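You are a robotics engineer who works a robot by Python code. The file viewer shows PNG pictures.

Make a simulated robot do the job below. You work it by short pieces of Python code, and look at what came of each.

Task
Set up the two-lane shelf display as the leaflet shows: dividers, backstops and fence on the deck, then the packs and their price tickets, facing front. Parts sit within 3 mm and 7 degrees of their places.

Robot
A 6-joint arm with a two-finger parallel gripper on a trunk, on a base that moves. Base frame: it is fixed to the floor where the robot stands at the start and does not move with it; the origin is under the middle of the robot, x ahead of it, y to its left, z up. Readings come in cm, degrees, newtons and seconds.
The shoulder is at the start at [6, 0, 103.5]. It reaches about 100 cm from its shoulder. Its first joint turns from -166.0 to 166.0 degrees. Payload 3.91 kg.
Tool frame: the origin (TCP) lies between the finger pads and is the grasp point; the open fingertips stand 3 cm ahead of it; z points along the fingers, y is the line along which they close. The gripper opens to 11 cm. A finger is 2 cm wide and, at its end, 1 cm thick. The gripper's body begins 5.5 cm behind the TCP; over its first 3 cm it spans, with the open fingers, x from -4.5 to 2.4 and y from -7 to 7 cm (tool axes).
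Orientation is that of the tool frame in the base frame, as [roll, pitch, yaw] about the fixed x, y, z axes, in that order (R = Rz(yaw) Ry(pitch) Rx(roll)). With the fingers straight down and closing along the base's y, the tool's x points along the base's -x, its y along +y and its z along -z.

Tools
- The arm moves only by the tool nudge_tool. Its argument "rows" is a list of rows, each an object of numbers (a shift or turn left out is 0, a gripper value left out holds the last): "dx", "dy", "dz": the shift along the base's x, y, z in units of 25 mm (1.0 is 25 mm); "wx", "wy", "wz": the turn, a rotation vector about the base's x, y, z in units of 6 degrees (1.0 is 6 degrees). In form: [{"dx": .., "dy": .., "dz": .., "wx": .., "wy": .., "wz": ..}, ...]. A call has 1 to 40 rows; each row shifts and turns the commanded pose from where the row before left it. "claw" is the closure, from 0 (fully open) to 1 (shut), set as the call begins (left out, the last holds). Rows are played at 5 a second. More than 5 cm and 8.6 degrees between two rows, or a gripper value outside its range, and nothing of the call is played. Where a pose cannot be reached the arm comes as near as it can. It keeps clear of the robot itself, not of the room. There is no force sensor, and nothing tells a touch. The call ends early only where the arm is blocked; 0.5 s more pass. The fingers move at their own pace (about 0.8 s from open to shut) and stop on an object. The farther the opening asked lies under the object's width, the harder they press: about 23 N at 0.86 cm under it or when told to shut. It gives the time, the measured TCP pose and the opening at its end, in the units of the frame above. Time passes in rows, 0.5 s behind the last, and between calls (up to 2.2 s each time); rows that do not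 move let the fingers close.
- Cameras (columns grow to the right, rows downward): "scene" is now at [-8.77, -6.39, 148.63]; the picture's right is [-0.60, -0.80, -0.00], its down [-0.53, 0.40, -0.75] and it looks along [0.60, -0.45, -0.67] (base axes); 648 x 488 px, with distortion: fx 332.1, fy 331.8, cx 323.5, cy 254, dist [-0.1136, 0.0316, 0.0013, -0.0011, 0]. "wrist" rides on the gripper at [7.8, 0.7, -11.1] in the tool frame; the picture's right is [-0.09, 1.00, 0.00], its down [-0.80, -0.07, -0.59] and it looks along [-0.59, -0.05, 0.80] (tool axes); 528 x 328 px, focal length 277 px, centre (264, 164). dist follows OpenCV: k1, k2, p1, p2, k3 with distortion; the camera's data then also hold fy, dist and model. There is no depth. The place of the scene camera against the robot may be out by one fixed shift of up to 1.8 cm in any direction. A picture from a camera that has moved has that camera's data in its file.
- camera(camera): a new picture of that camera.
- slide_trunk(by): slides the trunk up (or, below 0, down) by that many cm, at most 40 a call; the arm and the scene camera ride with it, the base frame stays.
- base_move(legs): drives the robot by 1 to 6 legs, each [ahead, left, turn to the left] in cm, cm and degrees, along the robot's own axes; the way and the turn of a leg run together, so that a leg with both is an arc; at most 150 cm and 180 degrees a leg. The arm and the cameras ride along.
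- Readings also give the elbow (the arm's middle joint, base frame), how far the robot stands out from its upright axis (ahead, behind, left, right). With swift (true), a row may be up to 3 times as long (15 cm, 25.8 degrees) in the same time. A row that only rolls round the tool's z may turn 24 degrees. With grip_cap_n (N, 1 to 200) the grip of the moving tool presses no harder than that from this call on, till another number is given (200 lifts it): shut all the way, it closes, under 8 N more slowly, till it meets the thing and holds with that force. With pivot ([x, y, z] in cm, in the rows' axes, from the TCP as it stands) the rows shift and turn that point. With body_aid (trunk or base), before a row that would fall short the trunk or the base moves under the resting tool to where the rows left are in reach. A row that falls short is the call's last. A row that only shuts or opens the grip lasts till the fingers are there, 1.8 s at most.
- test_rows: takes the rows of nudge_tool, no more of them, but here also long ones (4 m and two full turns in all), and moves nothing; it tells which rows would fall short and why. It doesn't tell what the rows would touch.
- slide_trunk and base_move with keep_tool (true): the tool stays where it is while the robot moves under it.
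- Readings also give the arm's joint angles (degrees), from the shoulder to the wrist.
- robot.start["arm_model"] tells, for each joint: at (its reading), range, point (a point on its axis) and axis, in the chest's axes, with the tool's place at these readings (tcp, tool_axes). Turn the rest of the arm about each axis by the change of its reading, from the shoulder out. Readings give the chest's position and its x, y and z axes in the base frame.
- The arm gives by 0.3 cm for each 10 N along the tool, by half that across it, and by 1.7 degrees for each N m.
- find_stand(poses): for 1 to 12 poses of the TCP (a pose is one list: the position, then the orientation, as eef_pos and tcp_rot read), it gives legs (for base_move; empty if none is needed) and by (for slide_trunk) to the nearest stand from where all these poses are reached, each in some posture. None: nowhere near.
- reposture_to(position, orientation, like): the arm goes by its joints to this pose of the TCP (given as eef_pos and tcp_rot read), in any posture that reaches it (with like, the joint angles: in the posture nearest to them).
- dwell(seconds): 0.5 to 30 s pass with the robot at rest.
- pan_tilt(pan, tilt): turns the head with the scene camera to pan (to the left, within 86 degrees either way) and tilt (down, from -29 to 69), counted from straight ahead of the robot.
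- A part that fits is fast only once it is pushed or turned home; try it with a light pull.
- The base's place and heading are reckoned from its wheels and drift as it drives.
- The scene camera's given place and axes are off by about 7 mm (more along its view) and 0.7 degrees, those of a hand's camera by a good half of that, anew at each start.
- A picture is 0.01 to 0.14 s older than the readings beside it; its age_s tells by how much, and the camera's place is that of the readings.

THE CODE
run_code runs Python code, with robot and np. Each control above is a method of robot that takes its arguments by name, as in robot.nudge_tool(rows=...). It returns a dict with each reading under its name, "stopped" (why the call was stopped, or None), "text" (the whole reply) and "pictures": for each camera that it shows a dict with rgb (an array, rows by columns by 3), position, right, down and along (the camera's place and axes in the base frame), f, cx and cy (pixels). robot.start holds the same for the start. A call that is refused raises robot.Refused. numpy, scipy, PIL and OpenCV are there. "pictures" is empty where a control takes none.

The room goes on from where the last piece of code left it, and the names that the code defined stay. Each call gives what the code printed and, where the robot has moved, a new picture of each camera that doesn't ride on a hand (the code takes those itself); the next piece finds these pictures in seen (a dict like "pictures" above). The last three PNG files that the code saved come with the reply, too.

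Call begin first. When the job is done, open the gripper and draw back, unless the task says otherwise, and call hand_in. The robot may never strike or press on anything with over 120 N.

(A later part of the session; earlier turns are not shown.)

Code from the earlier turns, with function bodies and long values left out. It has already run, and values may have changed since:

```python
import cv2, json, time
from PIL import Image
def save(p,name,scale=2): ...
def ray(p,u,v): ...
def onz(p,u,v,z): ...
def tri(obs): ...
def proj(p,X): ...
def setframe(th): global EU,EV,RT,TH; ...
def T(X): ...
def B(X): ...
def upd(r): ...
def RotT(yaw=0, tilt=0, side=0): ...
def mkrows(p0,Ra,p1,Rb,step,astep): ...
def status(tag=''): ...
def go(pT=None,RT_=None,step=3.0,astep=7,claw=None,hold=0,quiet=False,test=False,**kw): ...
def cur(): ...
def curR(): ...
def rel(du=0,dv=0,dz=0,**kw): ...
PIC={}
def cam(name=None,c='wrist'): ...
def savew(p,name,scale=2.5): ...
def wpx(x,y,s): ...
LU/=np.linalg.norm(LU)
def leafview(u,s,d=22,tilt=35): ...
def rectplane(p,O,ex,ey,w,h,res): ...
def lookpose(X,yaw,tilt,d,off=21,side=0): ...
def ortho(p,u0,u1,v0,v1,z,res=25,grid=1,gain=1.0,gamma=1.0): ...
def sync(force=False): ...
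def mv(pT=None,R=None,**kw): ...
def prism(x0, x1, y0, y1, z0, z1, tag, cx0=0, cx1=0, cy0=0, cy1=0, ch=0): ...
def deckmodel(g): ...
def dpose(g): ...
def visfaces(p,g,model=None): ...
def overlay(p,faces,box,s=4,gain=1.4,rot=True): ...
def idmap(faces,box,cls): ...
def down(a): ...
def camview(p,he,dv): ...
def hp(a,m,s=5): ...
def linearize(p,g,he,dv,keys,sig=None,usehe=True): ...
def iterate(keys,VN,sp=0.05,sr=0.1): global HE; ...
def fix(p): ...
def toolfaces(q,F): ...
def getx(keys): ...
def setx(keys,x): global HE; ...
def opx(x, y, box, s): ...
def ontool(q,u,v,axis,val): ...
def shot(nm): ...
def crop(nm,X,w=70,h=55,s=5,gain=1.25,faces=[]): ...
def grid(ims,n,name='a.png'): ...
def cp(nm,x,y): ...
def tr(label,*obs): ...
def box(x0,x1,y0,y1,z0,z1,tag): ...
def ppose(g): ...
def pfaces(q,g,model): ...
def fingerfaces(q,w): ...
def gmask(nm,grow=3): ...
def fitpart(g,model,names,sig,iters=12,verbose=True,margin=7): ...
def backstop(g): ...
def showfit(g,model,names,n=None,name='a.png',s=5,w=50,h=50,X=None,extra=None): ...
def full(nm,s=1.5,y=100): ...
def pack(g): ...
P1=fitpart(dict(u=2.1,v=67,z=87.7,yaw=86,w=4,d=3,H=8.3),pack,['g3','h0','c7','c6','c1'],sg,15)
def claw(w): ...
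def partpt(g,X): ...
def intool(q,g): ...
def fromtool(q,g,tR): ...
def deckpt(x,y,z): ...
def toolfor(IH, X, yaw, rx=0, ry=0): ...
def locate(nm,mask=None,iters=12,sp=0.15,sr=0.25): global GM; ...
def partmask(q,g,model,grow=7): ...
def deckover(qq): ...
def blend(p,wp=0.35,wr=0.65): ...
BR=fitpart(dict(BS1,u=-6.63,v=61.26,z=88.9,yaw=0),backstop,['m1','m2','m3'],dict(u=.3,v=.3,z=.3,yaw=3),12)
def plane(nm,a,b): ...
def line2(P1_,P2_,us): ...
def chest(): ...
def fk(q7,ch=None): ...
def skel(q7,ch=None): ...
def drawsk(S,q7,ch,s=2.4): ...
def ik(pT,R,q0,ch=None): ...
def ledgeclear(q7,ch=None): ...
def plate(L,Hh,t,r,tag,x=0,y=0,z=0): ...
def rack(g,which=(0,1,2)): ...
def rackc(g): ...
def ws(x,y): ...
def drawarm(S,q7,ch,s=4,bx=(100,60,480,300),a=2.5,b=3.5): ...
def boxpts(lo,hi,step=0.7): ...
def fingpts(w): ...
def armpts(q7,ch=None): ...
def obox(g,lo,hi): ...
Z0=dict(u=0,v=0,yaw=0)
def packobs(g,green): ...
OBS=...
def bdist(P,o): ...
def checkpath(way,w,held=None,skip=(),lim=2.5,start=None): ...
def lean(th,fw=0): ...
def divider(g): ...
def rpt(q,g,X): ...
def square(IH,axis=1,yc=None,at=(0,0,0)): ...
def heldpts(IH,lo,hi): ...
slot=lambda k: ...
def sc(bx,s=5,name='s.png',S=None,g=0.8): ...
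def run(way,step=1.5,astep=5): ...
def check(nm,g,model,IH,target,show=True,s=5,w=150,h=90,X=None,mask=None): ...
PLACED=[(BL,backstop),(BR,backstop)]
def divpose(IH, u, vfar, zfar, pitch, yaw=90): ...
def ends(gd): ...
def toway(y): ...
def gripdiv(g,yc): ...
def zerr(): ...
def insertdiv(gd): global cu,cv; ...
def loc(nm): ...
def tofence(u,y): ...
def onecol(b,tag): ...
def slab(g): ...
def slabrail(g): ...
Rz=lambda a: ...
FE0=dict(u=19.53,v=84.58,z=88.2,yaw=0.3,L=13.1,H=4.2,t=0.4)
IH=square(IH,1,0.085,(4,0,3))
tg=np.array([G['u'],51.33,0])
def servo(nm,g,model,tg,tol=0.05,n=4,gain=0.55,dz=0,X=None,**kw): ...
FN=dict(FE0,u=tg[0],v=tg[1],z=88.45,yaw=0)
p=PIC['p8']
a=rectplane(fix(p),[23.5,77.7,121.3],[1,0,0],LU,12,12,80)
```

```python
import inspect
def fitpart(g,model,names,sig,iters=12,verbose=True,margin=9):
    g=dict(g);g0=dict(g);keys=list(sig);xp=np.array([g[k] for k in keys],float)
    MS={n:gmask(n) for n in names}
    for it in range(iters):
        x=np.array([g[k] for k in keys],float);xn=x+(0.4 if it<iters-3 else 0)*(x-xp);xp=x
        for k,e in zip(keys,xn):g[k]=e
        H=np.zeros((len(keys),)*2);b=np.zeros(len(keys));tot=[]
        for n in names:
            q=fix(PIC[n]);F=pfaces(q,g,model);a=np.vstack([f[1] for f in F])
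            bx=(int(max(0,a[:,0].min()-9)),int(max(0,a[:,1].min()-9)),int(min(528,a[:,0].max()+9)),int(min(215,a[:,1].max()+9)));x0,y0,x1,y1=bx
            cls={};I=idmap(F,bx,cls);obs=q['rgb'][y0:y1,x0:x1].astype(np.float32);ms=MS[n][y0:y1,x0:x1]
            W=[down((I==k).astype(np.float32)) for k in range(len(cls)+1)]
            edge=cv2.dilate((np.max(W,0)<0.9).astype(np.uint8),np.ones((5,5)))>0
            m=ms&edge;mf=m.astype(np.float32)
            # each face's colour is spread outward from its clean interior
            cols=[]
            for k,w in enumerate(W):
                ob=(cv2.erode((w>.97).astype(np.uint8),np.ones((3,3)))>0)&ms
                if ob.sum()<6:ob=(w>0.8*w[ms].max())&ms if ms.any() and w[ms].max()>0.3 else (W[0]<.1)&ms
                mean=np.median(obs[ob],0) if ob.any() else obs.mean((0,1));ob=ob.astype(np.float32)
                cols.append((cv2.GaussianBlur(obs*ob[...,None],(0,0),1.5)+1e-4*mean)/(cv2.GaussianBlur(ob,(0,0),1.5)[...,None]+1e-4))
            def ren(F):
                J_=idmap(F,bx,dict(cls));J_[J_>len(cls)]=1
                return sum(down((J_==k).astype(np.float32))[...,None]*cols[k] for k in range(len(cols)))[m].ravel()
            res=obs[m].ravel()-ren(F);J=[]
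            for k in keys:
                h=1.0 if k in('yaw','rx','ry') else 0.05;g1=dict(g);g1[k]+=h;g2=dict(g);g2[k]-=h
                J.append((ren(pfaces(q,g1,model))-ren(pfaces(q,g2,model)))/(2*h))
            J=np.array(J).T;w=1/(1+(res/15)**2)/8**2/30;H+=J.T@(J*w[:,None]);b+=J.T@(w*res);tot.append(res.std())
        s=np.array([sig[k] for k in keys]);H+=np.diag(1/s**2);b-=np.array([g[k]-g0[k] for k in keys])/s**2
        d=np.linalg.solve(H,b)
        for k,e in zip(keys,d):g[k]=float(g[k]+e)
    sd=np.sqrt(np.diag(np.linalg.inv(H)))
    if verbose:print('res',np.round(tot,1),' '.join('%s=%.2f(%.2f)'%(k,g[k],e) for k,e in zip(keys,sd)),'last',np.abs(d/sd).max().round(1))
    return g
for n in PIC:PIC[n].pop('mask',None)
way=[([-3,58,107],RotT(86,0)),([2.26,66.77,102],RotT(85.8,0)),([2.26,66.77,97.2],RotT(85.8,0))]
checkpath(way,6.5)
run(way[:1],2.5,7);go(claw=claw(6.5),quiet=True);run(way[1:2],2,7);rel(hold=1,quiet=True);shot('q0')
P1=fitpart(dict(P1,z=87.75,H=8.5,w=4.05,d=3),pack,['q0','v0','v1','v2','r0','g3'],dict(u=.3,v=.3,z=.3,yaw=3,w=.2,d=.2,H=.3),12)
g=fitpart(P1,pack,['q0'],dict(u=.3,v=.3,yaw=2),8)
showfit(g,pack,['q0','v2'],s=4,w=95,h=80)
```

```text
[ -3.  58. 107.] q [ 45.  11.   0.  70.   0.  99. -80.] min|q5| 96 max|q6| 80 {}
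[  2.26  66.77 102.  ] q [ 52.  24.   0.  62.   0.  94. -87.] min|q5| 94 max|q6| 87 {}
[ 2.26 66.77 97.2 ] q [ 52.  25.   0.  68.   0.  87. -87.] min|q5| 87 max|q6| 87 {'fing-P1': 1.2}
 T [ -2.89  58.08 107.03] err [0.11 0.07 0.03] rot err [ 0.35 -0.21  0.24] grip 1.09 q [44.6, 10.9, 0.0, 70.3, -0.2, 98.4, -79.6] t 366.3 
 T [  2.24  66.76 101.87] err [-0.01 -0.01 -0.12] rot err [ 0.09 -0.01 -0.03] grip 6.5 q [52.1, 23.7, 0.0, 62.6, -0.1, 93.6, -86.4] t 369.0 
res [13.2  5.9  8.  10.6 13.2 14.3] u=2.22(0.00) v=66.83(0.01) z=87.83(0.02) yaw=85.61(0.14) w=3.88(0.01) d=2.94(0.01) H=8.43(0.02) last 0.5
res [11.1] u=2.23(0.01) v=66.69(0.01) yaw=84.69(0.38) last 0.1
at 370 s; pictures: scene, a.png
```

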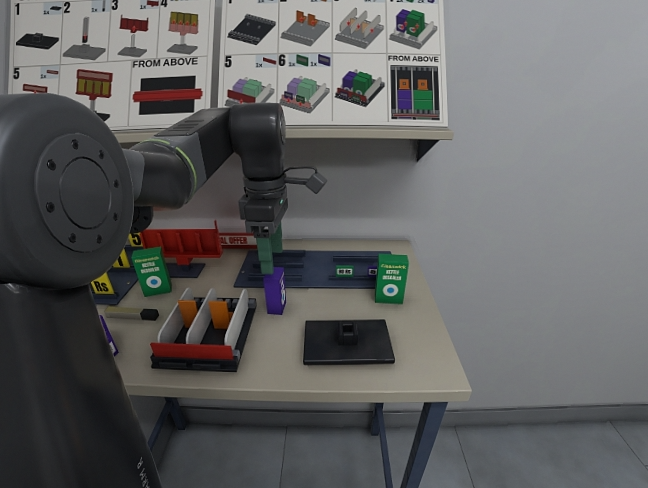

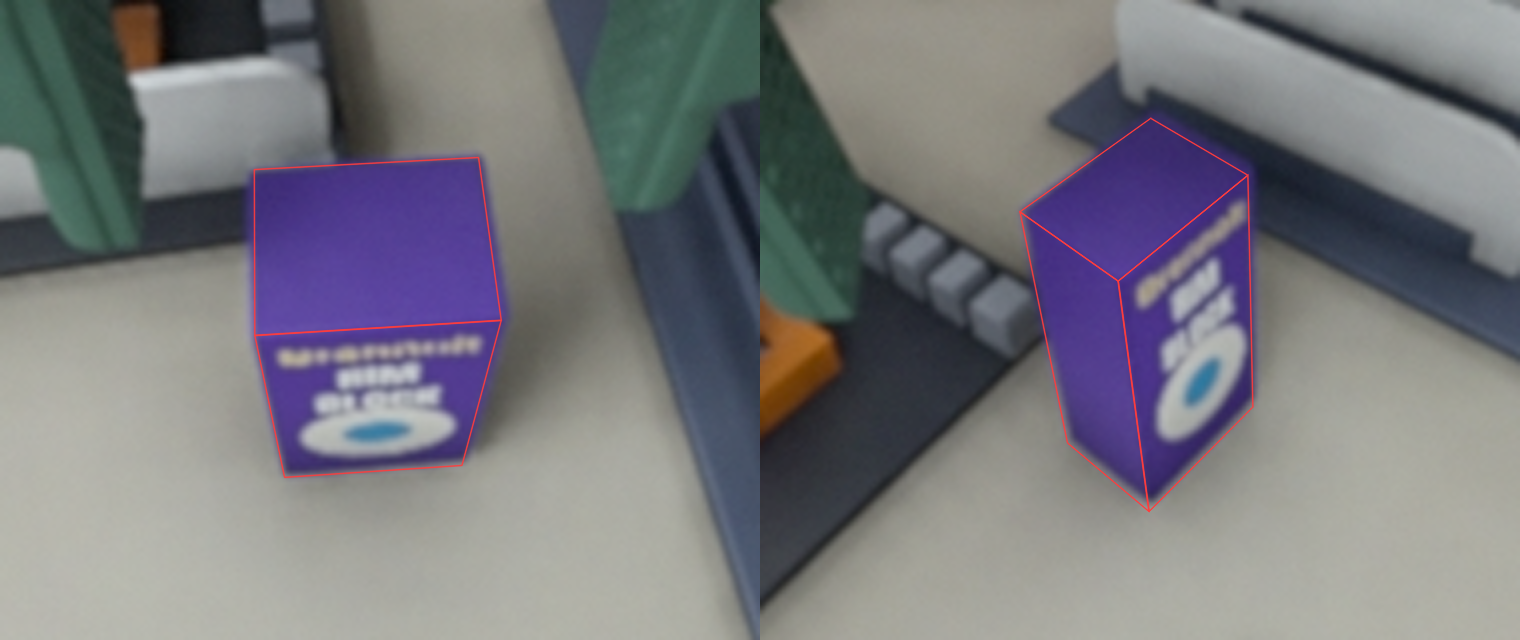

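```python
def grippack(g,depth,tilt=0,nm='q'):
    top=g['z']+g['H'];R=RotT(g['yaw'],tilt)
    tip=np.array([g['u'],g['v'],top-depth]);pos=tip-R@[0,0,3]
    mv(pos,R,step=1,hold=2);q=shot(nm+'1');g=fitpart(g,pack,[nm+'1'],dict(u=.2,v=.2,yaw=1),8)
    yc=rpt(q,g,[0,0,g['H']])[1];print('y in tool',yc)
    if abs(yc-0.08)>0.1:go(cur()+curR()@[0,0.7*(yc-0.08),0],hold=1,quiet=True)
    go(claw=1,hold=8,grip_cap_n=15);q=shot(nm+'2');g=fitpart(g,pack,[nm+'2'],dict(u=.2,v=.2,yaw=1),8);IH=intool(q,g);print(IH[0])
    rel(dz=1,step=0.4,quiet=True);rel(dz=2,step=0.8,hold=2);q=shot(nm+'3')
    g=fitpart(fromtool(q,g,IH),pack,[nm+'3'],dict(u=.2,v=.2,yaw=1),8);IH=intool(q,g);print(IH[0])
    showfit(g,pack,[nm+'2',nm+'3'],s=4,w=95,h=90)
    return square(IH,0,None,(0,0,g['H'])),g
IH,g=grippack(dict(g,yaw=85.3),1.95)
OBS.pop('P1');HP=heldpts(IH,[-2.04,-1.5,0],[2.04,1.5,8.5])
tg=deckpt(-3.2,-1.48,0)
way=[(cur()+[0,0,6],curR()),toolfor(IH,[tg[0],tg[1]-0.8,97],0),toolfor(IH,[tg[0],tg[1]-0.6,90],0),toolfor(IH,[tg[0],tg[1],88.6],0)]
checkpath(way,4.05,HP)
```

```text
T [ 2.23 66.65 97.35] err [-0.01 -0.04  0.05] rot err [ 0.09 -0.11 -0.04] grip 6.5 q [52.0, 24.4, 0.0, 68.9, -0.1, 86.6, -85.8] t 371.6 
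res [8.2] u=2.29(0.01) v=66.67(0.01) yaw=85.38(0.25) last 0.1
y in tool -0.006972068227655963
 T [ 2.24 66.61 97.31] err [ 0.01 -0.07  0.  ] rot err [-0.02 -0.09 -0.03] grip 4.03 q [51.9, 24.3, 0.0, 69.0, -0.1, 86.6, -85.8] t 374.8 
res [7.8] u=2.29(0.01) v=66.58(0.01) yaw=84.82(0.27) last 0.0
[0.05 0.07 9.48]
 T [  2.26  66.84 100.36] err [0.03 0.15 0.05] rot err [ 0.09  0.   -0.13] grip 4.03 q [52.0, 23.8, 0.0, 65.0, 0.0, 91.1, -85.9] t 376.9 
res [6.3] u=2.27(0.01) v=66.68(0.01) yaw=83.77(0.29) last 0.1
[0.03 0.06 9.48]
 squared by [ 0.    0.   -1.44]
[  2.23  66.68 106.31] q [ 52.  24.   0.  56.   0. 100. -86.] min|q5| 93 max|q6| 86 {}
[-12.18  57.09 106.48] q [31. 11.  0. 71.  0. 98. 20.] min|q5| 98 max|q6| 80 {'part-BR': 1.9, 'part-BL': 2.0}
[-12.18  57.29  99.48] q [32. 12.  0. 81.  0. 87. 20.] min|q5| 87 max|q6| 20 {'part-BL': 0.6, 'part-BR': 2.1, 'part-DL': 0.2, 'part-DM': 0.2, 'part-blocks': 1.1, 'part-table': 1.7, 'fing-BL': 1.9, 'fing-BR': 2.1}
[-12.18  57.89  98.08] q [32. 13.  0. 82.  0. 85. 19.] min|q5| 85 max|q6| 19 {'part-table': 0.3, 'fing-BL': 0.6, 'part-BL': 0.0, 'fing-BR': 1.0, 'part-BR': 2.0, 'part-blocks': 0.5, 'fing-DL': 1.3, 'part-DL': 0.2, 'fing-DM': 1.3, 'part-DM': 0.2}
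at 377 s; pictures: scene, a.png
```

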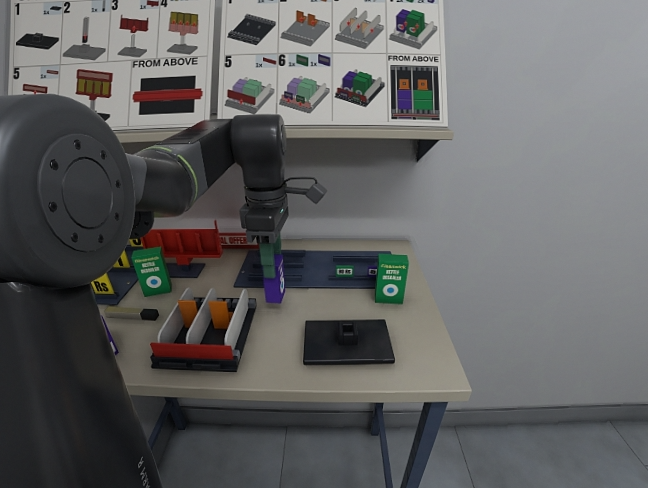

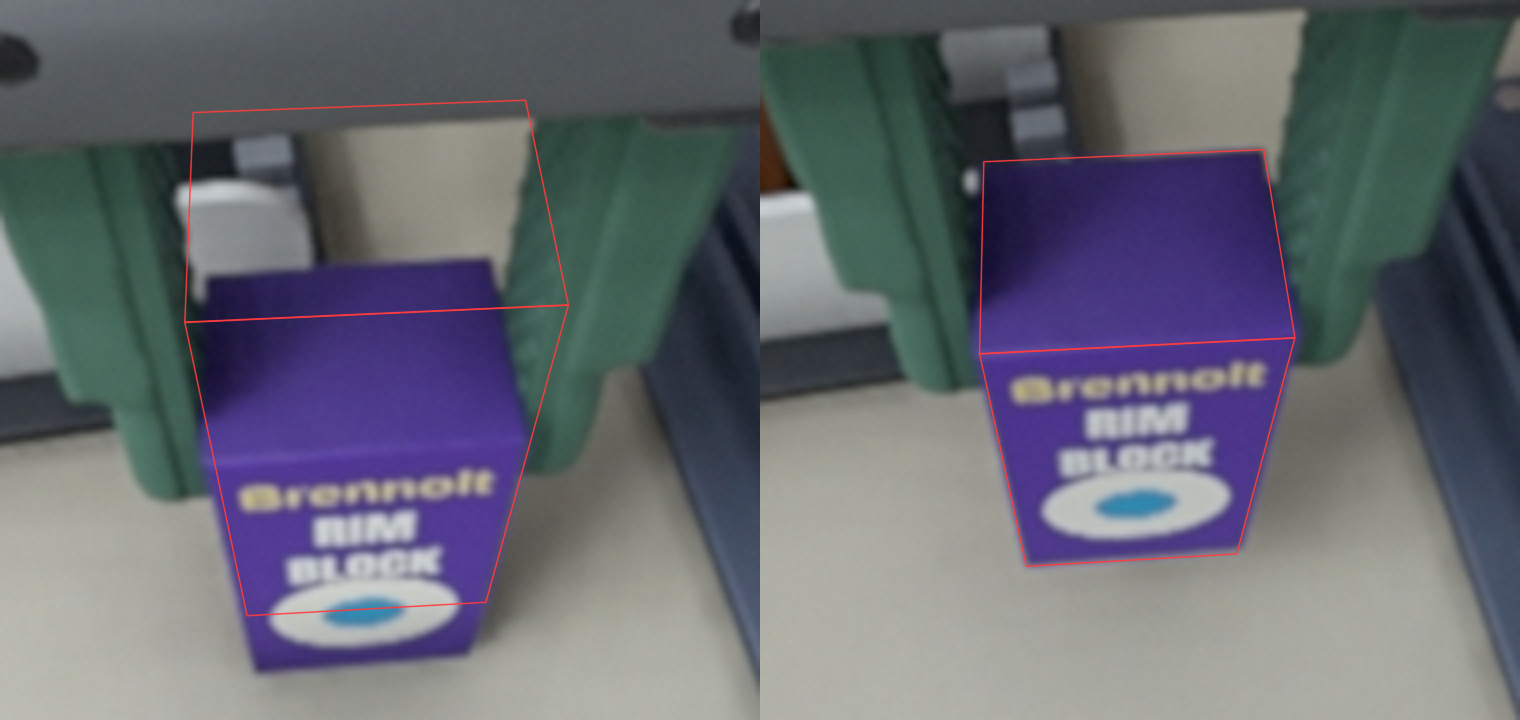

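```python
PP=dict(P1,w=4.08,d=3.0,H=8.5)
run(way[:2],2.5,7);mv(*toolfor(IH,[tg[0],tg[1]-0.6,94.3],0),step=1,hold=2)
e,gd=check('q4',PP,pack,IH,tg+[0,-0.6,0],X=[-10,57,92],s=4,w=170,h=100)
```

```text
T [-12.31  57.07 106.56] err [-0.12 -0.03  0.07] rot err [-0.03 -0.    0.06] grip 4.03 q [31.2, 10.7, 0.0, 71.3, -0.1, 98.1, 20.1] t 380.9 
 T [-12.15  57.25 103.81] err [ 0.03 -0.05  0.03] rot err [ 0.07 -0.1   0.06] grip 4.03 q [31.5, 11.1, 0.0, 75.1, -0.1, 93.9, 19.7] t 382.1 
 locate q4 res 0.43 [ 0.01 -0.05  0.08] [-0.04  0.06  0.18] sd [0.04 0.04 0.05 0.15 0.16 0.15]
 part-target [ 0.02 -0.06] z 94.39 rx,ry,yaw [ 0.   -0.    0.22]
at 382 s; pictures: scene, a.png
```

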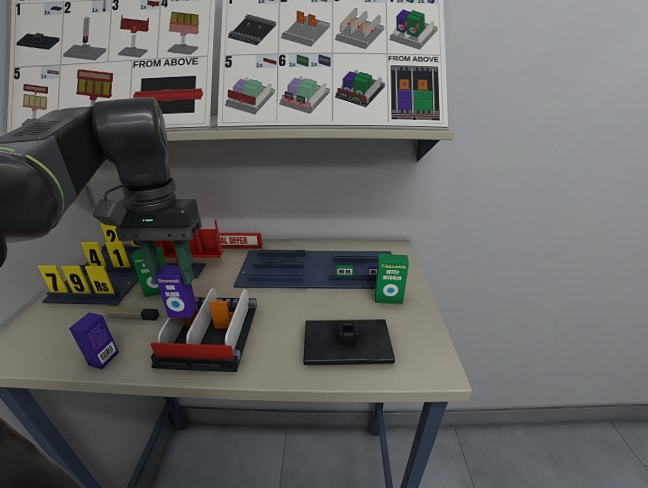

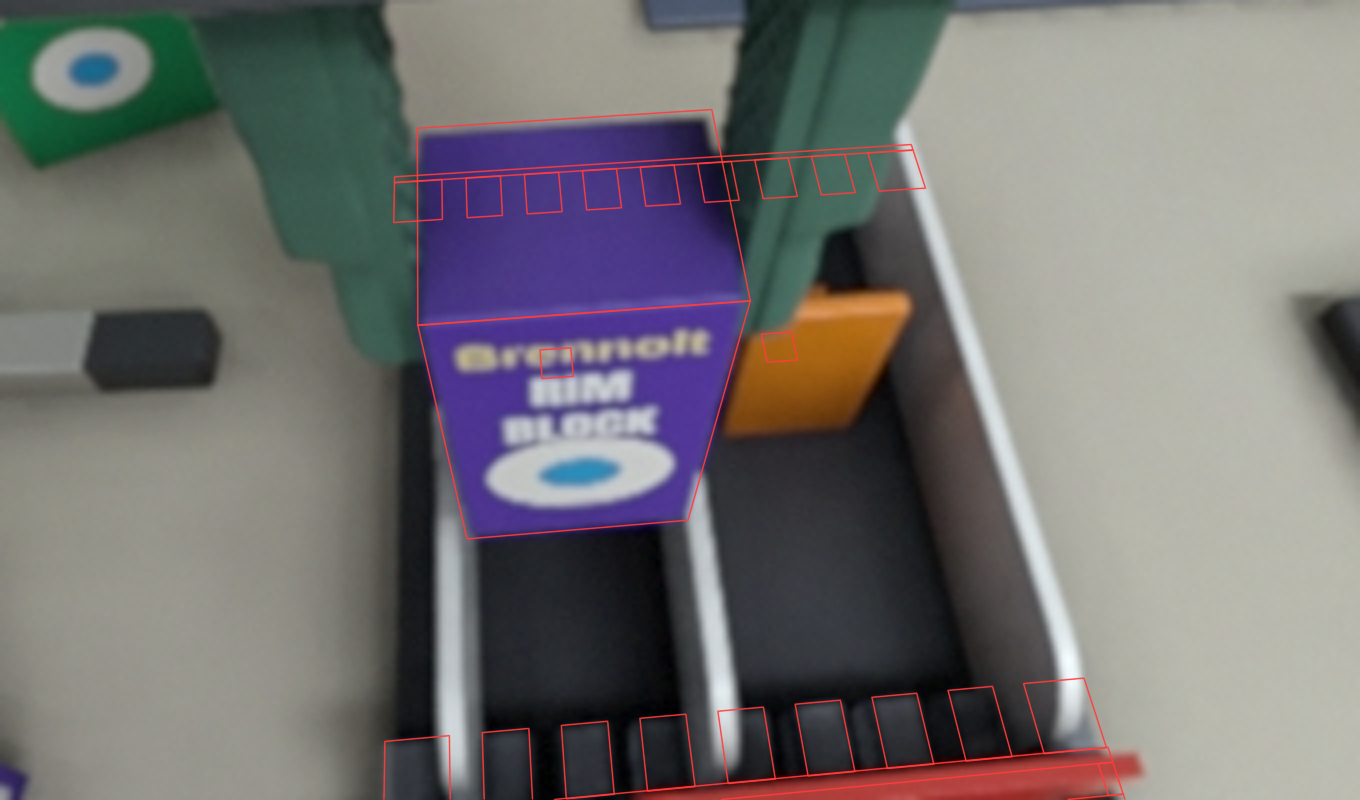

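```python
rel(0,0,-1.2,step=0.3,hold=1);
assert zerr()<0.3
rel(0,0,-3.9,step=0.6,hold=1);assert zerr()<0.3
e,gd=check('q5',PP,pack,IH,tg,show=False)
rel(-0.5*e[0],-e[1]-0.06,-0.3,step=0.2,hold=2)
e,gd=check('q6',PP,pack,IH,tg,X=[-10,57,92],s=4,w=170,h=100)
```

```text
T [-12.08  57.28 102.63] err [ 0.09 -0.01  0.05] rot err [ 0.06 -0.09  0.06] grip 4.03 q [31.5, 11.2, 0.0, 76.9, -0.1, 92.0, 19.7] t 383.5 
 T [-12.13  57.24  98.78] err [ 0.04 -0.05  0.1 ] rot err [ 0.06 -0.09  0.06] grip 4.03 q [31.4, 12.1, 0.0, 82.2, -0.1, 85.9, 19.8] t 385.2 
 locate q5 res 0.52 [-0.08  0.04  0.01] [-0.26 -0.16  0.2 ] sd [0.03 0.03 0.02 0.17 0.16 0.07]
 part-target [-0.03 -0.62] z 89.25 rx,ry,yaw [-0.22 -0.23  0.24]
 T [-12.25  57.71  98.4 ] err [-0.09 -0.14  0.02] rot err [ 0.06 -0.09  0.06] grip 4.03 q [31.7, 12.8, 0.0, 81.8, -0.1, 85.4, 19.5] t 386.5 
 locate q6 res 0.52 [ 0.01 -0.14 -0.04] [-0.46 -0.08  0.19] sd [0.03 0.03 0.03 0.14 0.16 0.08]
 part-target [ 0.02 -0.3 ] z 88.87 rx,ry,yaw [-0.41 -0.15  0.24]
at 387 s; pictures: scene, a.png
```

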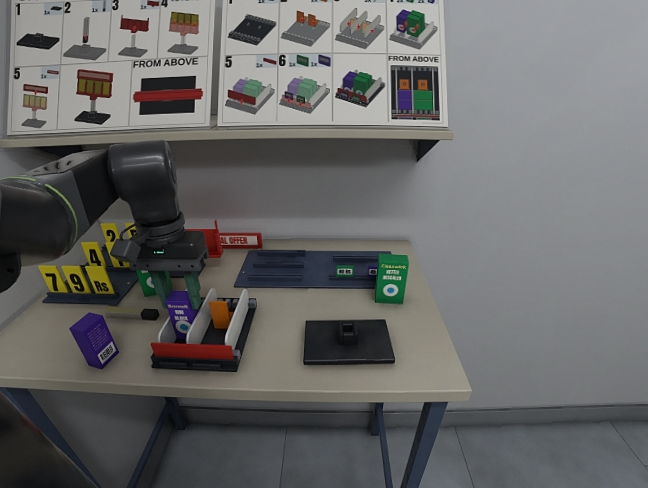

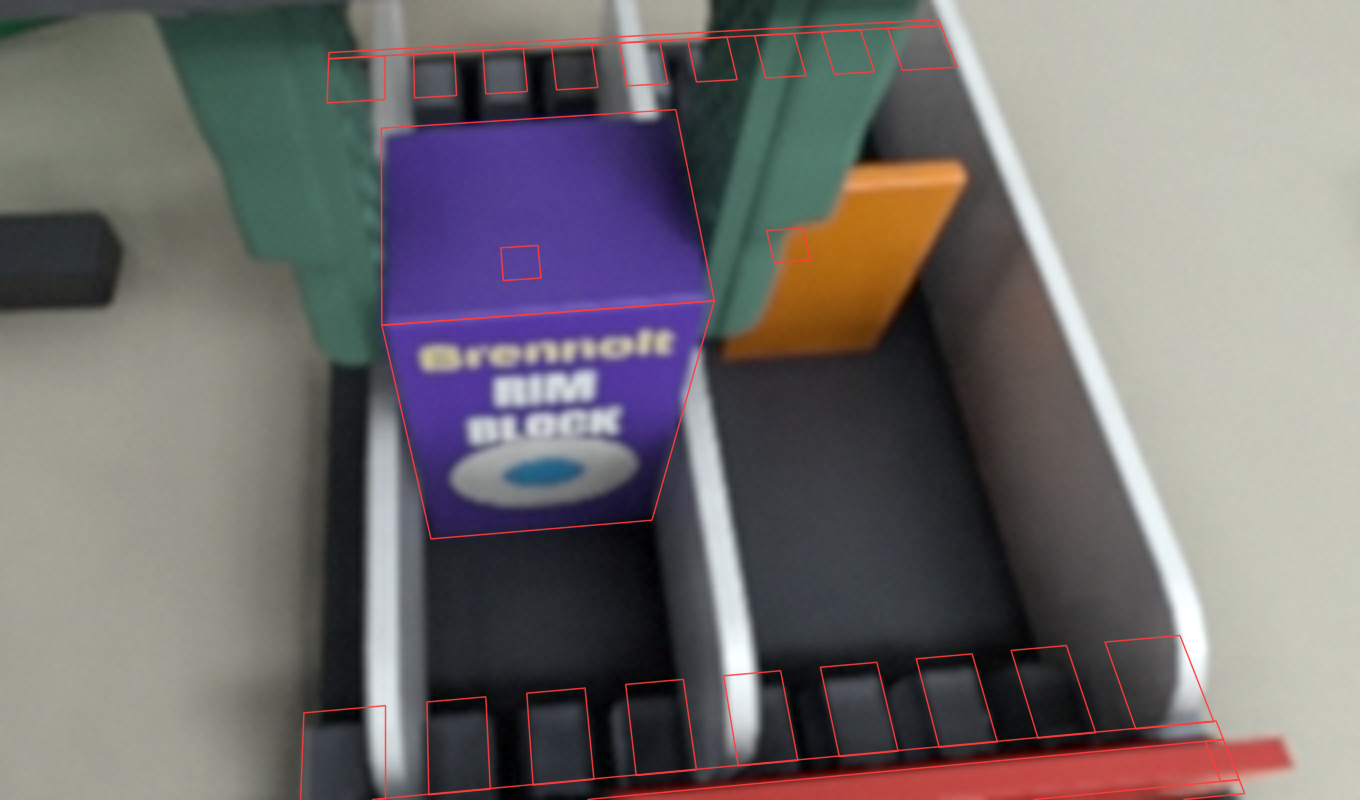

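```python
BSn=fitpart(dict(BR,b=1.42,bl=1.42,pw=1.6,t=0.4,z=88.45,H=6.5,hb=1.5,hw=.43),backstop,['m2','m3','m1'],dict(u=.2,v=.2,z=.2,yaw=2,H=.2,hb=.2,pw=.1,b=.1),12)
def refB(nm,gq,model):
    q=fix(PIC[nm]);m=partmask(q,gq,model,7)
    for gg,mm in PLACED:
        if mm is not backstop:m&=partmask(q,gg,mm,7)
    PIC[nm]['mask']=m;b=fitpart(BSn,backstop,[nm],dict(u=.2,v=.2,z=.05),8);PIC[nm].pop('mask')
    e=np.array([gq['u']-tg[0]-(b['u']-BSn['u']),gq['v']-tg[1]-(b['v']-BSn['v'])]);print('by backstop',e,'raw',gq['u']-tg[0],gq['v']-tg[1]);return e,b
q=fix(PIC['q6']);gq=fromtool(q,PP,IH);e,b=refB('q6',gq,pack)
showfit(gq,pack,['q6'],X=[-10,57,92],s=4,w=170,h=100,extra=lambda q:deckover(q)+pfaces(q,b,backstop)[-3:])
```

```text
res [6.  5.6 8.2] u=-6.66(0.01) v=61.27(0.00) z=88.70(0.03) yaw=0.13(0.21) H=6.13(0.03) hb=1.28(0.04) pw=1.59(0.01) b=1.42(0.01) last 0.1
res [3.5] u=-6.71(0.04) v=61.29(0.03) z=88.69(0.05) last 0.1
by backstop [ 0.03 -0.11] raw -0.010810554322352672 -0.09043727987876338
at 387 s; pictures: a.png
```

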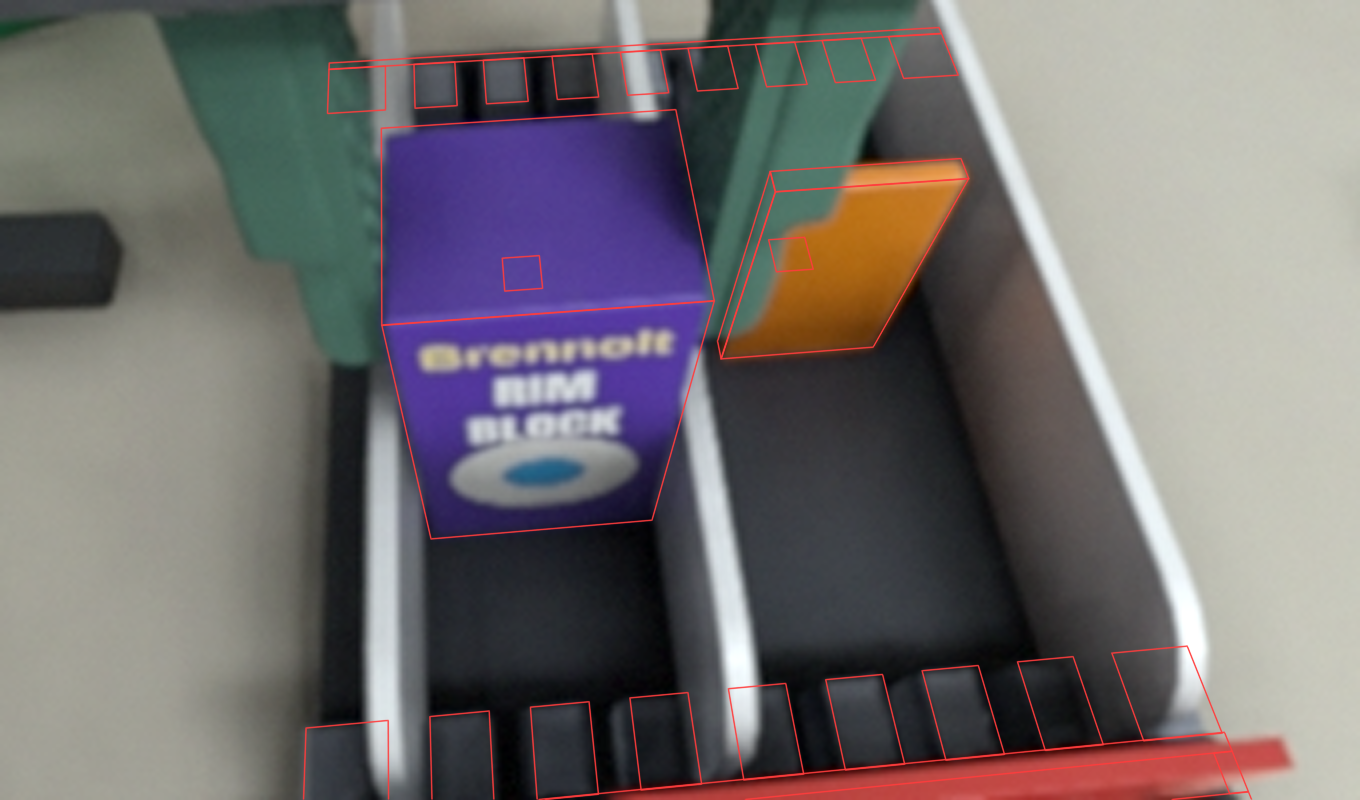

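```python
def setdown(n=5,dz=-0.15,lim=0.2):
    z0=[]
    for i in range(n):
        rel(0,0,dz,step=0.2,hold=1)
        if zerr()>lim:break
    print('part z',fromtool(fix(cam()),PP,IH)['z'])
    rel(dz=max(0,zerr()-0.05),quiet=True)
rel(0,0.07,-0.1,hold=1);setdown()
go(claw=claw(5.2),hold=5);mv(cur()+[0,0,2.5],step=0.6,quiet=True);mv(cur()+[0,0,3.5],step=1.5,hold=2);q=shot('q7')
K1=fitpart(dict(P1,u=tg[0],v=tg[1],z=88.55,yaw=0),pack,['q7'],dict(u=.2,v=.2,yaw=1),8);print(K1['u']-tg[0],K1['v']-tg[1])
showfit(K1,pack,['q7'],X=[-10,57,92],s=4,w=170,h=100,extra=lambda q:deckover(q))
```

```text
T [-12.21  57.9   98.39] err [-0.05 -0.03  0.11] rot err [ 0.06 -0.09  0.06] grip 4.03 q [31.8, 12.9, 0.0, 81.8, -0.1, 85.4, 19.4] t 387.0 
 T [-12.21  57.76  98.19] err [-0.05 -0.16  0.06] rot err [0.06 0.01 0.06] grip 4.03 q [31.8, 12.9, 0.0, 82.0, 0.0, 85.1, 19.4] t 387.5 
 T [-12.21  57.76  98.19] err [-0.05 -0.16  0.21] rot err [-0.04  0.11  0.16] grip 4.03 q [31.8, 13.0, 0.0, 82.0, 0.1, 85.1, 19.3] t 388.2 
part z 88.61237380239801
 T [-12.23  57.79  98.17] err [-0.06 -0.13  0.03] rot err [ 0.06 -0.09  0.16] grip 5.22 q [31.7, 12.8, 0.0, 82.2, -0.1, 85.0, 19.6] t 390.1 
 T [-12.22  57.85 104.18] err [-0.05 -0.06  0.04] rot err [ 0.06 -0.08  0.14] grip 5.22 q [31.7, 11.8, 0.0, 73.7, -0.1, 94.5, 19.5] t 392.6 
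res [15.9] u=-12.08(0.01) v=57.91(0.01) yaw=0.10(0.34) last 0.4
0.16205108391624812 0.058770352777280266
at 393 s; pictures: scene, a.png
```

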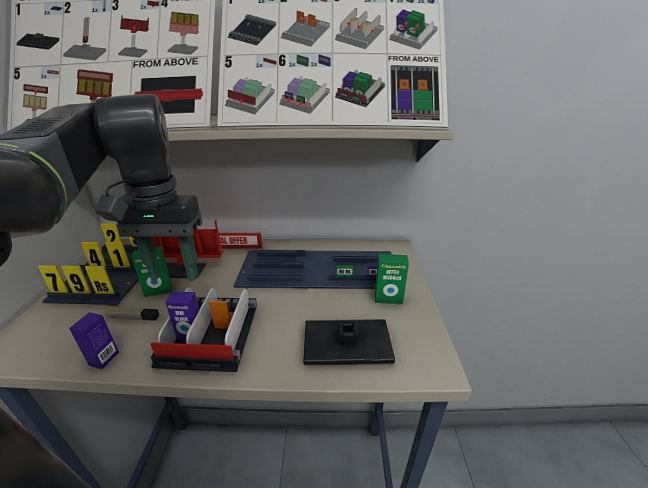

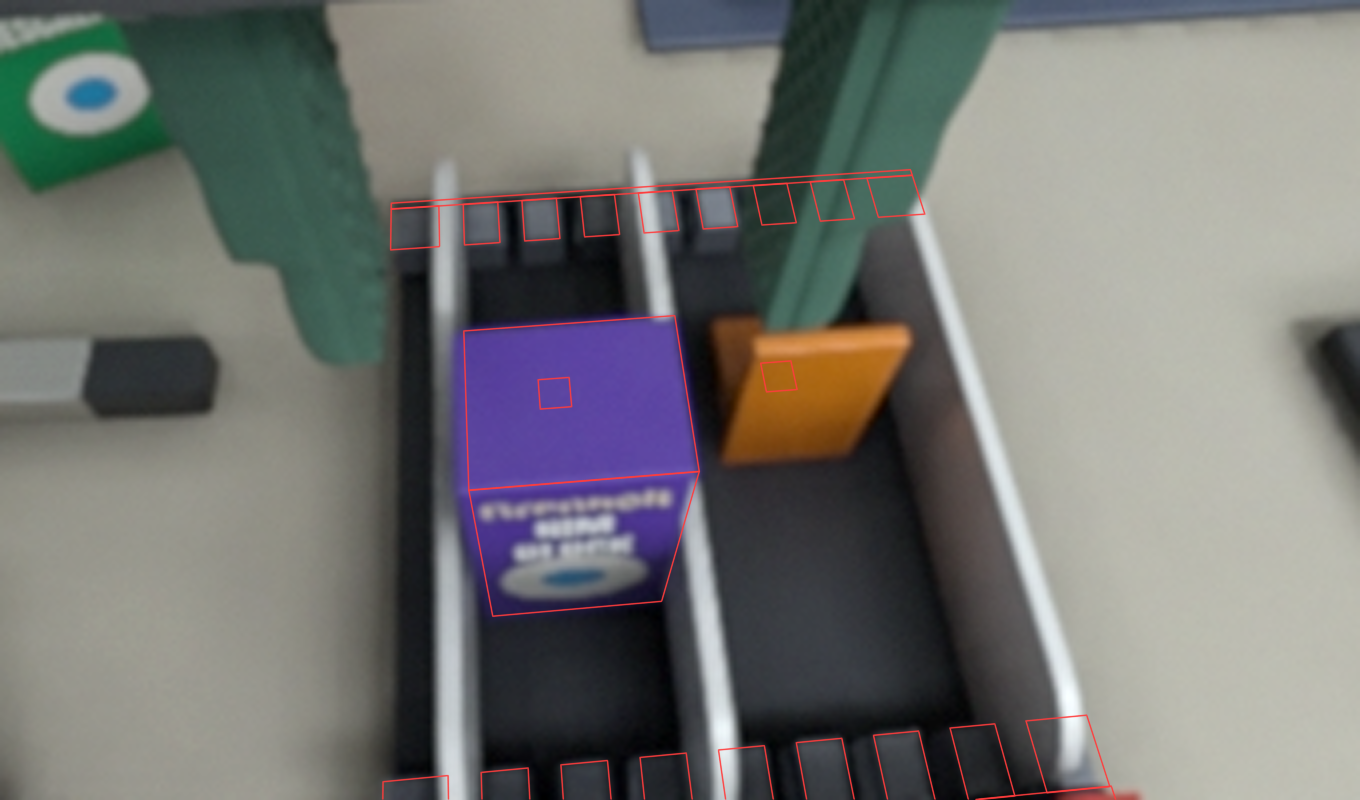

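```python
K1=dict(PP,u=tg[0]+0.05,v=tg[1],z=88.5,yaw=0);PLACED.append((K1,pack));OBS['K1']=obox(K1,[-2.05,-1.5,80],[2.05,1.5,97])
way=[([-20,54,107],RotT(-50,0)),([-26.05,51.77,102],RotT(-102.6,0)),([-26.05,51.77,97.3],RotT(-102.6,0))]
checkpath(way,6.5)
go(claw=claw(6.5),quiet=True);run(way[:2],2.5,7);rel(hold=1,quiet=True);shot('q0')
g=fitpart(dict(PP,u=-26.05,v=51.77,z=87.8,yaw=-102.6),pack,['q0','h1','h2'],dict(u=.3,v=.3,z=.15,yaw=3),12)
g=fitpart(g,pack,['q0'],dict(u=.3,v=.3,yaw=1),8)
showfit(g,pack,['q0','h2'],s=4,w=95,h=80)
```

```text
[-20.  54. 107.] q [19. 10.  0. 72.  0. 99. 82.] min|q5| 95 max|q6| 82 {}
[-26.05  51.77 102.  ] q [ 10.  11.   0.  78.   0.  91. 144.] min|q5| 91 max|q6| 144 {}
[-26.05  51.77  97.3 ] q [ 10.  12.   0.  84.   0.  83. 144.] min|q5| 83 max|q6| 144 {'fing-P2': 1.2}
 T [-26.17  51.82 102.1 ] err [-0.11  0.04  0.09] rot err [ 0.16 -0.13  0.06] grip 6.53 q [9.9, 11.2, 0.0, 77.8, -0.2, 91.0, 144.0] t 398.0 
res [14.1  8.2 10.7] u=-25.89(0.01) v=51.78(0.01) z=87.71(0.01) yaw=-103.29(0.25) last 0.3
res [11.] u=-25.84(0.01) v=51.84(0.01) yaw=-102.61(0.33) last 0.1
at 398 s; pictures: scene, a.png
```

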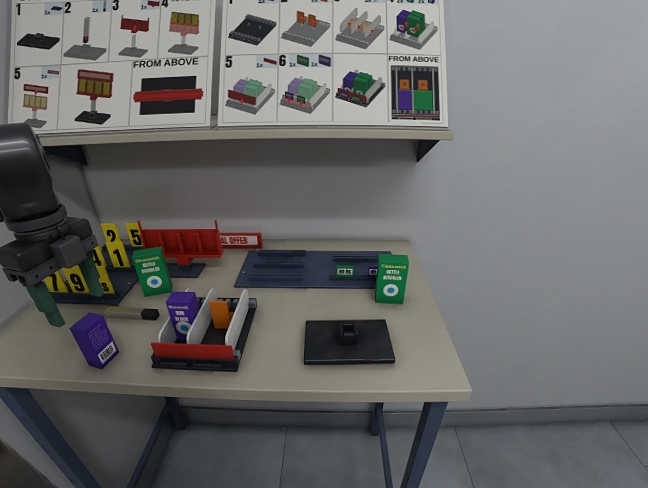

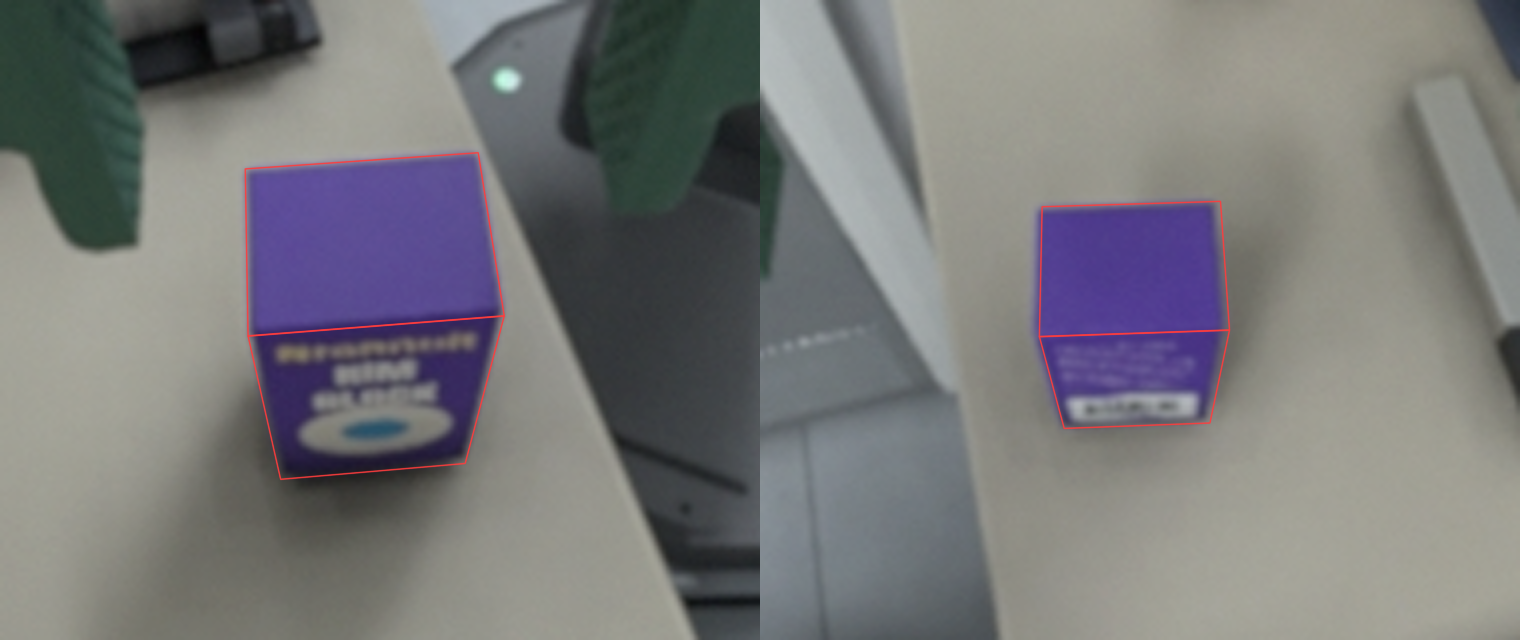

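```python
IH,g=grippack(dict(g,z=87.8),2.0);Image.open('a.png').save('b.png')
OBS.pop('P2');HP=heldpts(IH,[-2.04,-1.5,0],[2.04,1.5,8.5])
tg=deckpt(-3.2,-4.6,0)
way=[(cur()+[0,0,7],curR()),([-18,53,108],RotT(-30,0)),toolfor(IH,[tg[0],tg[1]-0.6,98],0),toolfor(IH,[tg[0],tg[1]-0.6,94.3],0)]
checkpath(way,4.05,HP)
run(way[:3],2.5,7);mv(*way[3],step=0.8,hold=2)
def raw(nm,g,model,X,s=4,w=170,h=100):
    q=shot(nm);gq=fromtool(q,g,IH);print('raw part-target',np.round([gq['u']-tg[0],gq['v']-tg[1],gq['z']],2),np.round([gq['rx'],gq['ry'],gq['yaw']],2))
    showfit(gq,model,[nm],X=X,s=s,w=w,h=h,extra=lambda q:deckover(q)+pfaces(q,FN,slab));return np.array([gq['u']-tg[0],gq['v']-tg[1]]),gq
e,gq=raw('q4',PP,pack,[-10,55,92])
```

```text
T [-25.8   51.59  97.37] err [ 0.05 -0.25  0.07] rot err [-0.02 -0.1   0.17] grip 6.53 q [10.2, 12.0, 0.0, 84.4, -0.1, 83.6, 143.5] t 399.9 
res [12.2] u=-25.80(0.01) v=51.82(0.01) yaw=-102.58(0.31) last 0.6
y in tool 0.09967523590958668
 T [-25.79  51.75  97.42] err [ 0.05 -0.07  0.11] rot err [-0.04 -0.19  0.16] grip 4.04 q [10.3, 12.2, 0.0, 84.2, 0.0, 83.7, 143.3] t 402.9 
res [9.7] u=-25.84(0.01) v=51.93(0.01) yaw=-102.94(0.36) last 0.3
[0.07 0.13 9.55]
 T [-25.83  51.68 100.24] err [ 0.01 -0.14 -0.07] rot err [-0.04 -0.19  0.16] grip 4.04 q [10.3, 11.4, 0.0, 80.2, -0.1, 88.6, 143.4] t 405.1 
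res [12.3] u=-25.75(0.01) v=51.83(0.01) yaw=-102.36(0.33) last 0.4
[-0.05  0.07  9.55]
 squared by [0.   0.   0.13]
[-25.84  51.82 107.31] q [ 11.  11.   0.  70.   0.  99. 143.] min|q5| 90 max|q6| 143 {}
[-18.  53. 108.] q [ 21.   8.   0.  72.   0. 100.  60.] min|q5| 99 max|q6| 137 {}
[-12.17  54.06 107.55] q [30.  7.  0. 74.  0. 99. 21.] min|q5| 99 max|q6| 54 {'part-K1': 1.2}
[-12.17  54.06 103.85] q [30.  7.  0. 80.  0. 93. 21.] min|q5| 93 max|q6| 21 {'part-K1': 0.7, 'part-DL': 0.5, 'part-DM': 0.5, 'part-FN': 1.9}
 T [-12.06  53.99 107.59] err [ 0.1  -0.06  0.04] rot err [-0.03 -0.18 -0.13] grip 4.04 q [29.8, 6.7, 0.0, 73.8, -0.2, 99.6, 21.7] t 410.0 
 T [-12.03  54.03 103.91] err [ 0.14 -0.03  0.06] rot err [-0.13 -0.2  -0.24] grip 4.04 q [29.7, 6.8, 0.0, 79.4, -0.2, 93.8, 21.9] t 411.4 
raw part-target [ 0.08 -0.63 94.33] [-0.09 -0.14 -0.16]
at 411 s; pictures: scene, b.png, a.png
```

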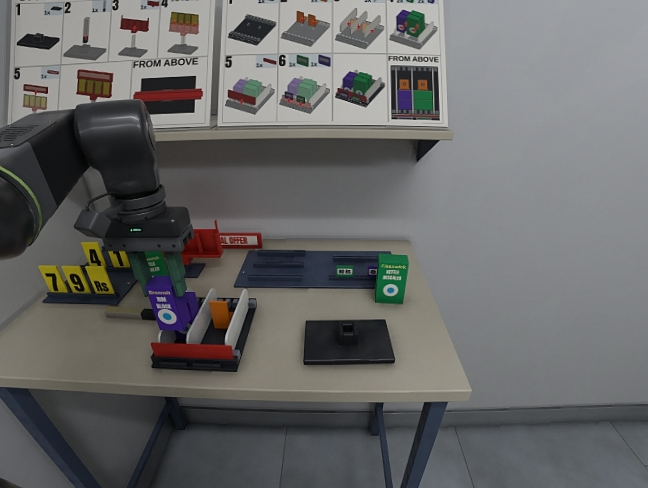

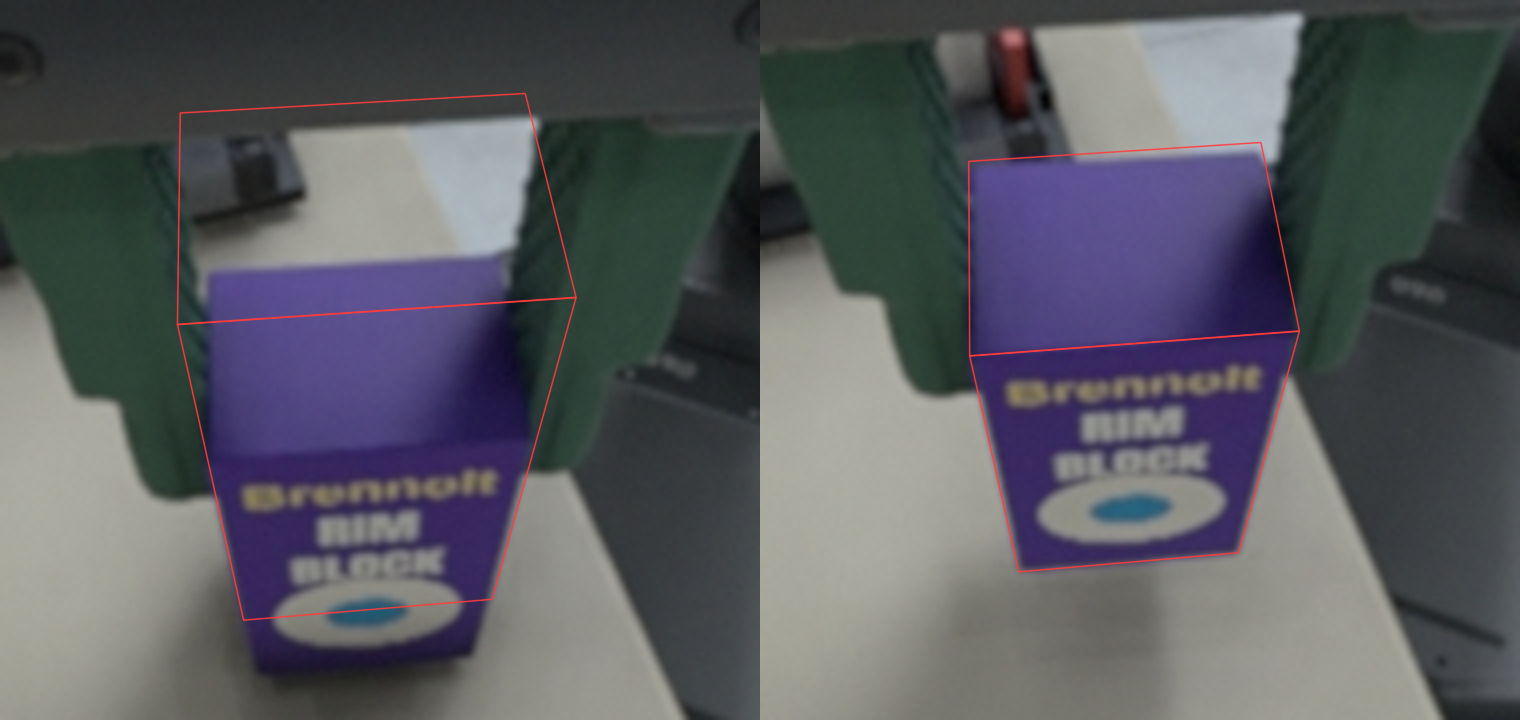

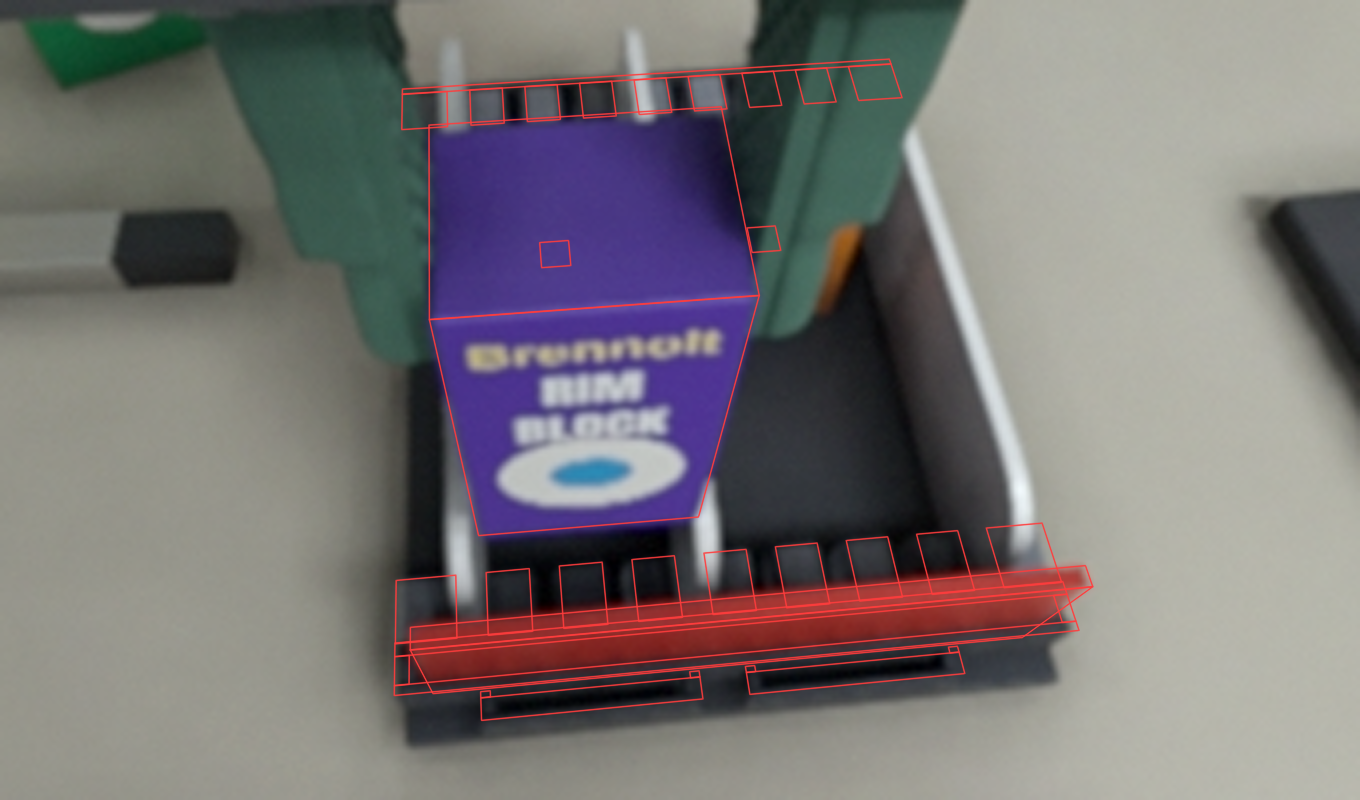

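```python
IH=(np.array([0.03,0.07,9.55]),IH[1])
rel(-0.04,0,-1.2,step=0.3,hold=1);assert zerr()<0.3
rel(0,0,-2.3,step=0.6,hold=1);assert zerr()<0.3
pos,R=toolfor(IH,[tg[0],tg[1]+0.05,90.45],0)
go([cur()[0],pos[1],pos[2]],R,step=0.2,hold=2)
e,gq=raw('q5',PP,pack,[-10,54,91],s=5,w=130,h=90)
e2,gd=check('q6',PP,pack,IH,tg,show=False)
```

```text
T [-12.1   54.07 102.68] err [0.09 0.01 0.03] rot err [-0.12 -0.18 -0.22] grip 4.04 q [29.7, 7.0, 0.0, 81.2, -0.2, 91.8, 21.9] t 412.7 
 T [-12.23  54.01 100.27] err [-0.04 -0.04 -0.08] rot err [-0.12 -0.18  0.28] grip 4.04 q [29.7, 7.5, 0.0, 84.4, -0.2, 88.1, 21.4] t 413.9 
 T [-12.23  54.74  99.99] err [-0.03 -0.05 -0.01] rot err [-0.13 -0.2   0.26] grip 4.04 q [30.1, 8.5, 0.0, 83.9, -0.2, 87.7, 21.0] t 415.4 
raw part-target [-0.01  0.02 90.45] [-0.09 -0.13  0.17]
 locate q6 res 0.55 [ 0.05 -0.11  0.09] [ 0.74 -0.16  0.06] sd [0.04 0.03 0.03 0.18 0.17 0.06]
 part-target [0.06 0.03] z 90.54 rx,ry,yaw [ 0.65 -0.29  0.23]
at 415 s; pictures: scene, a.png
```

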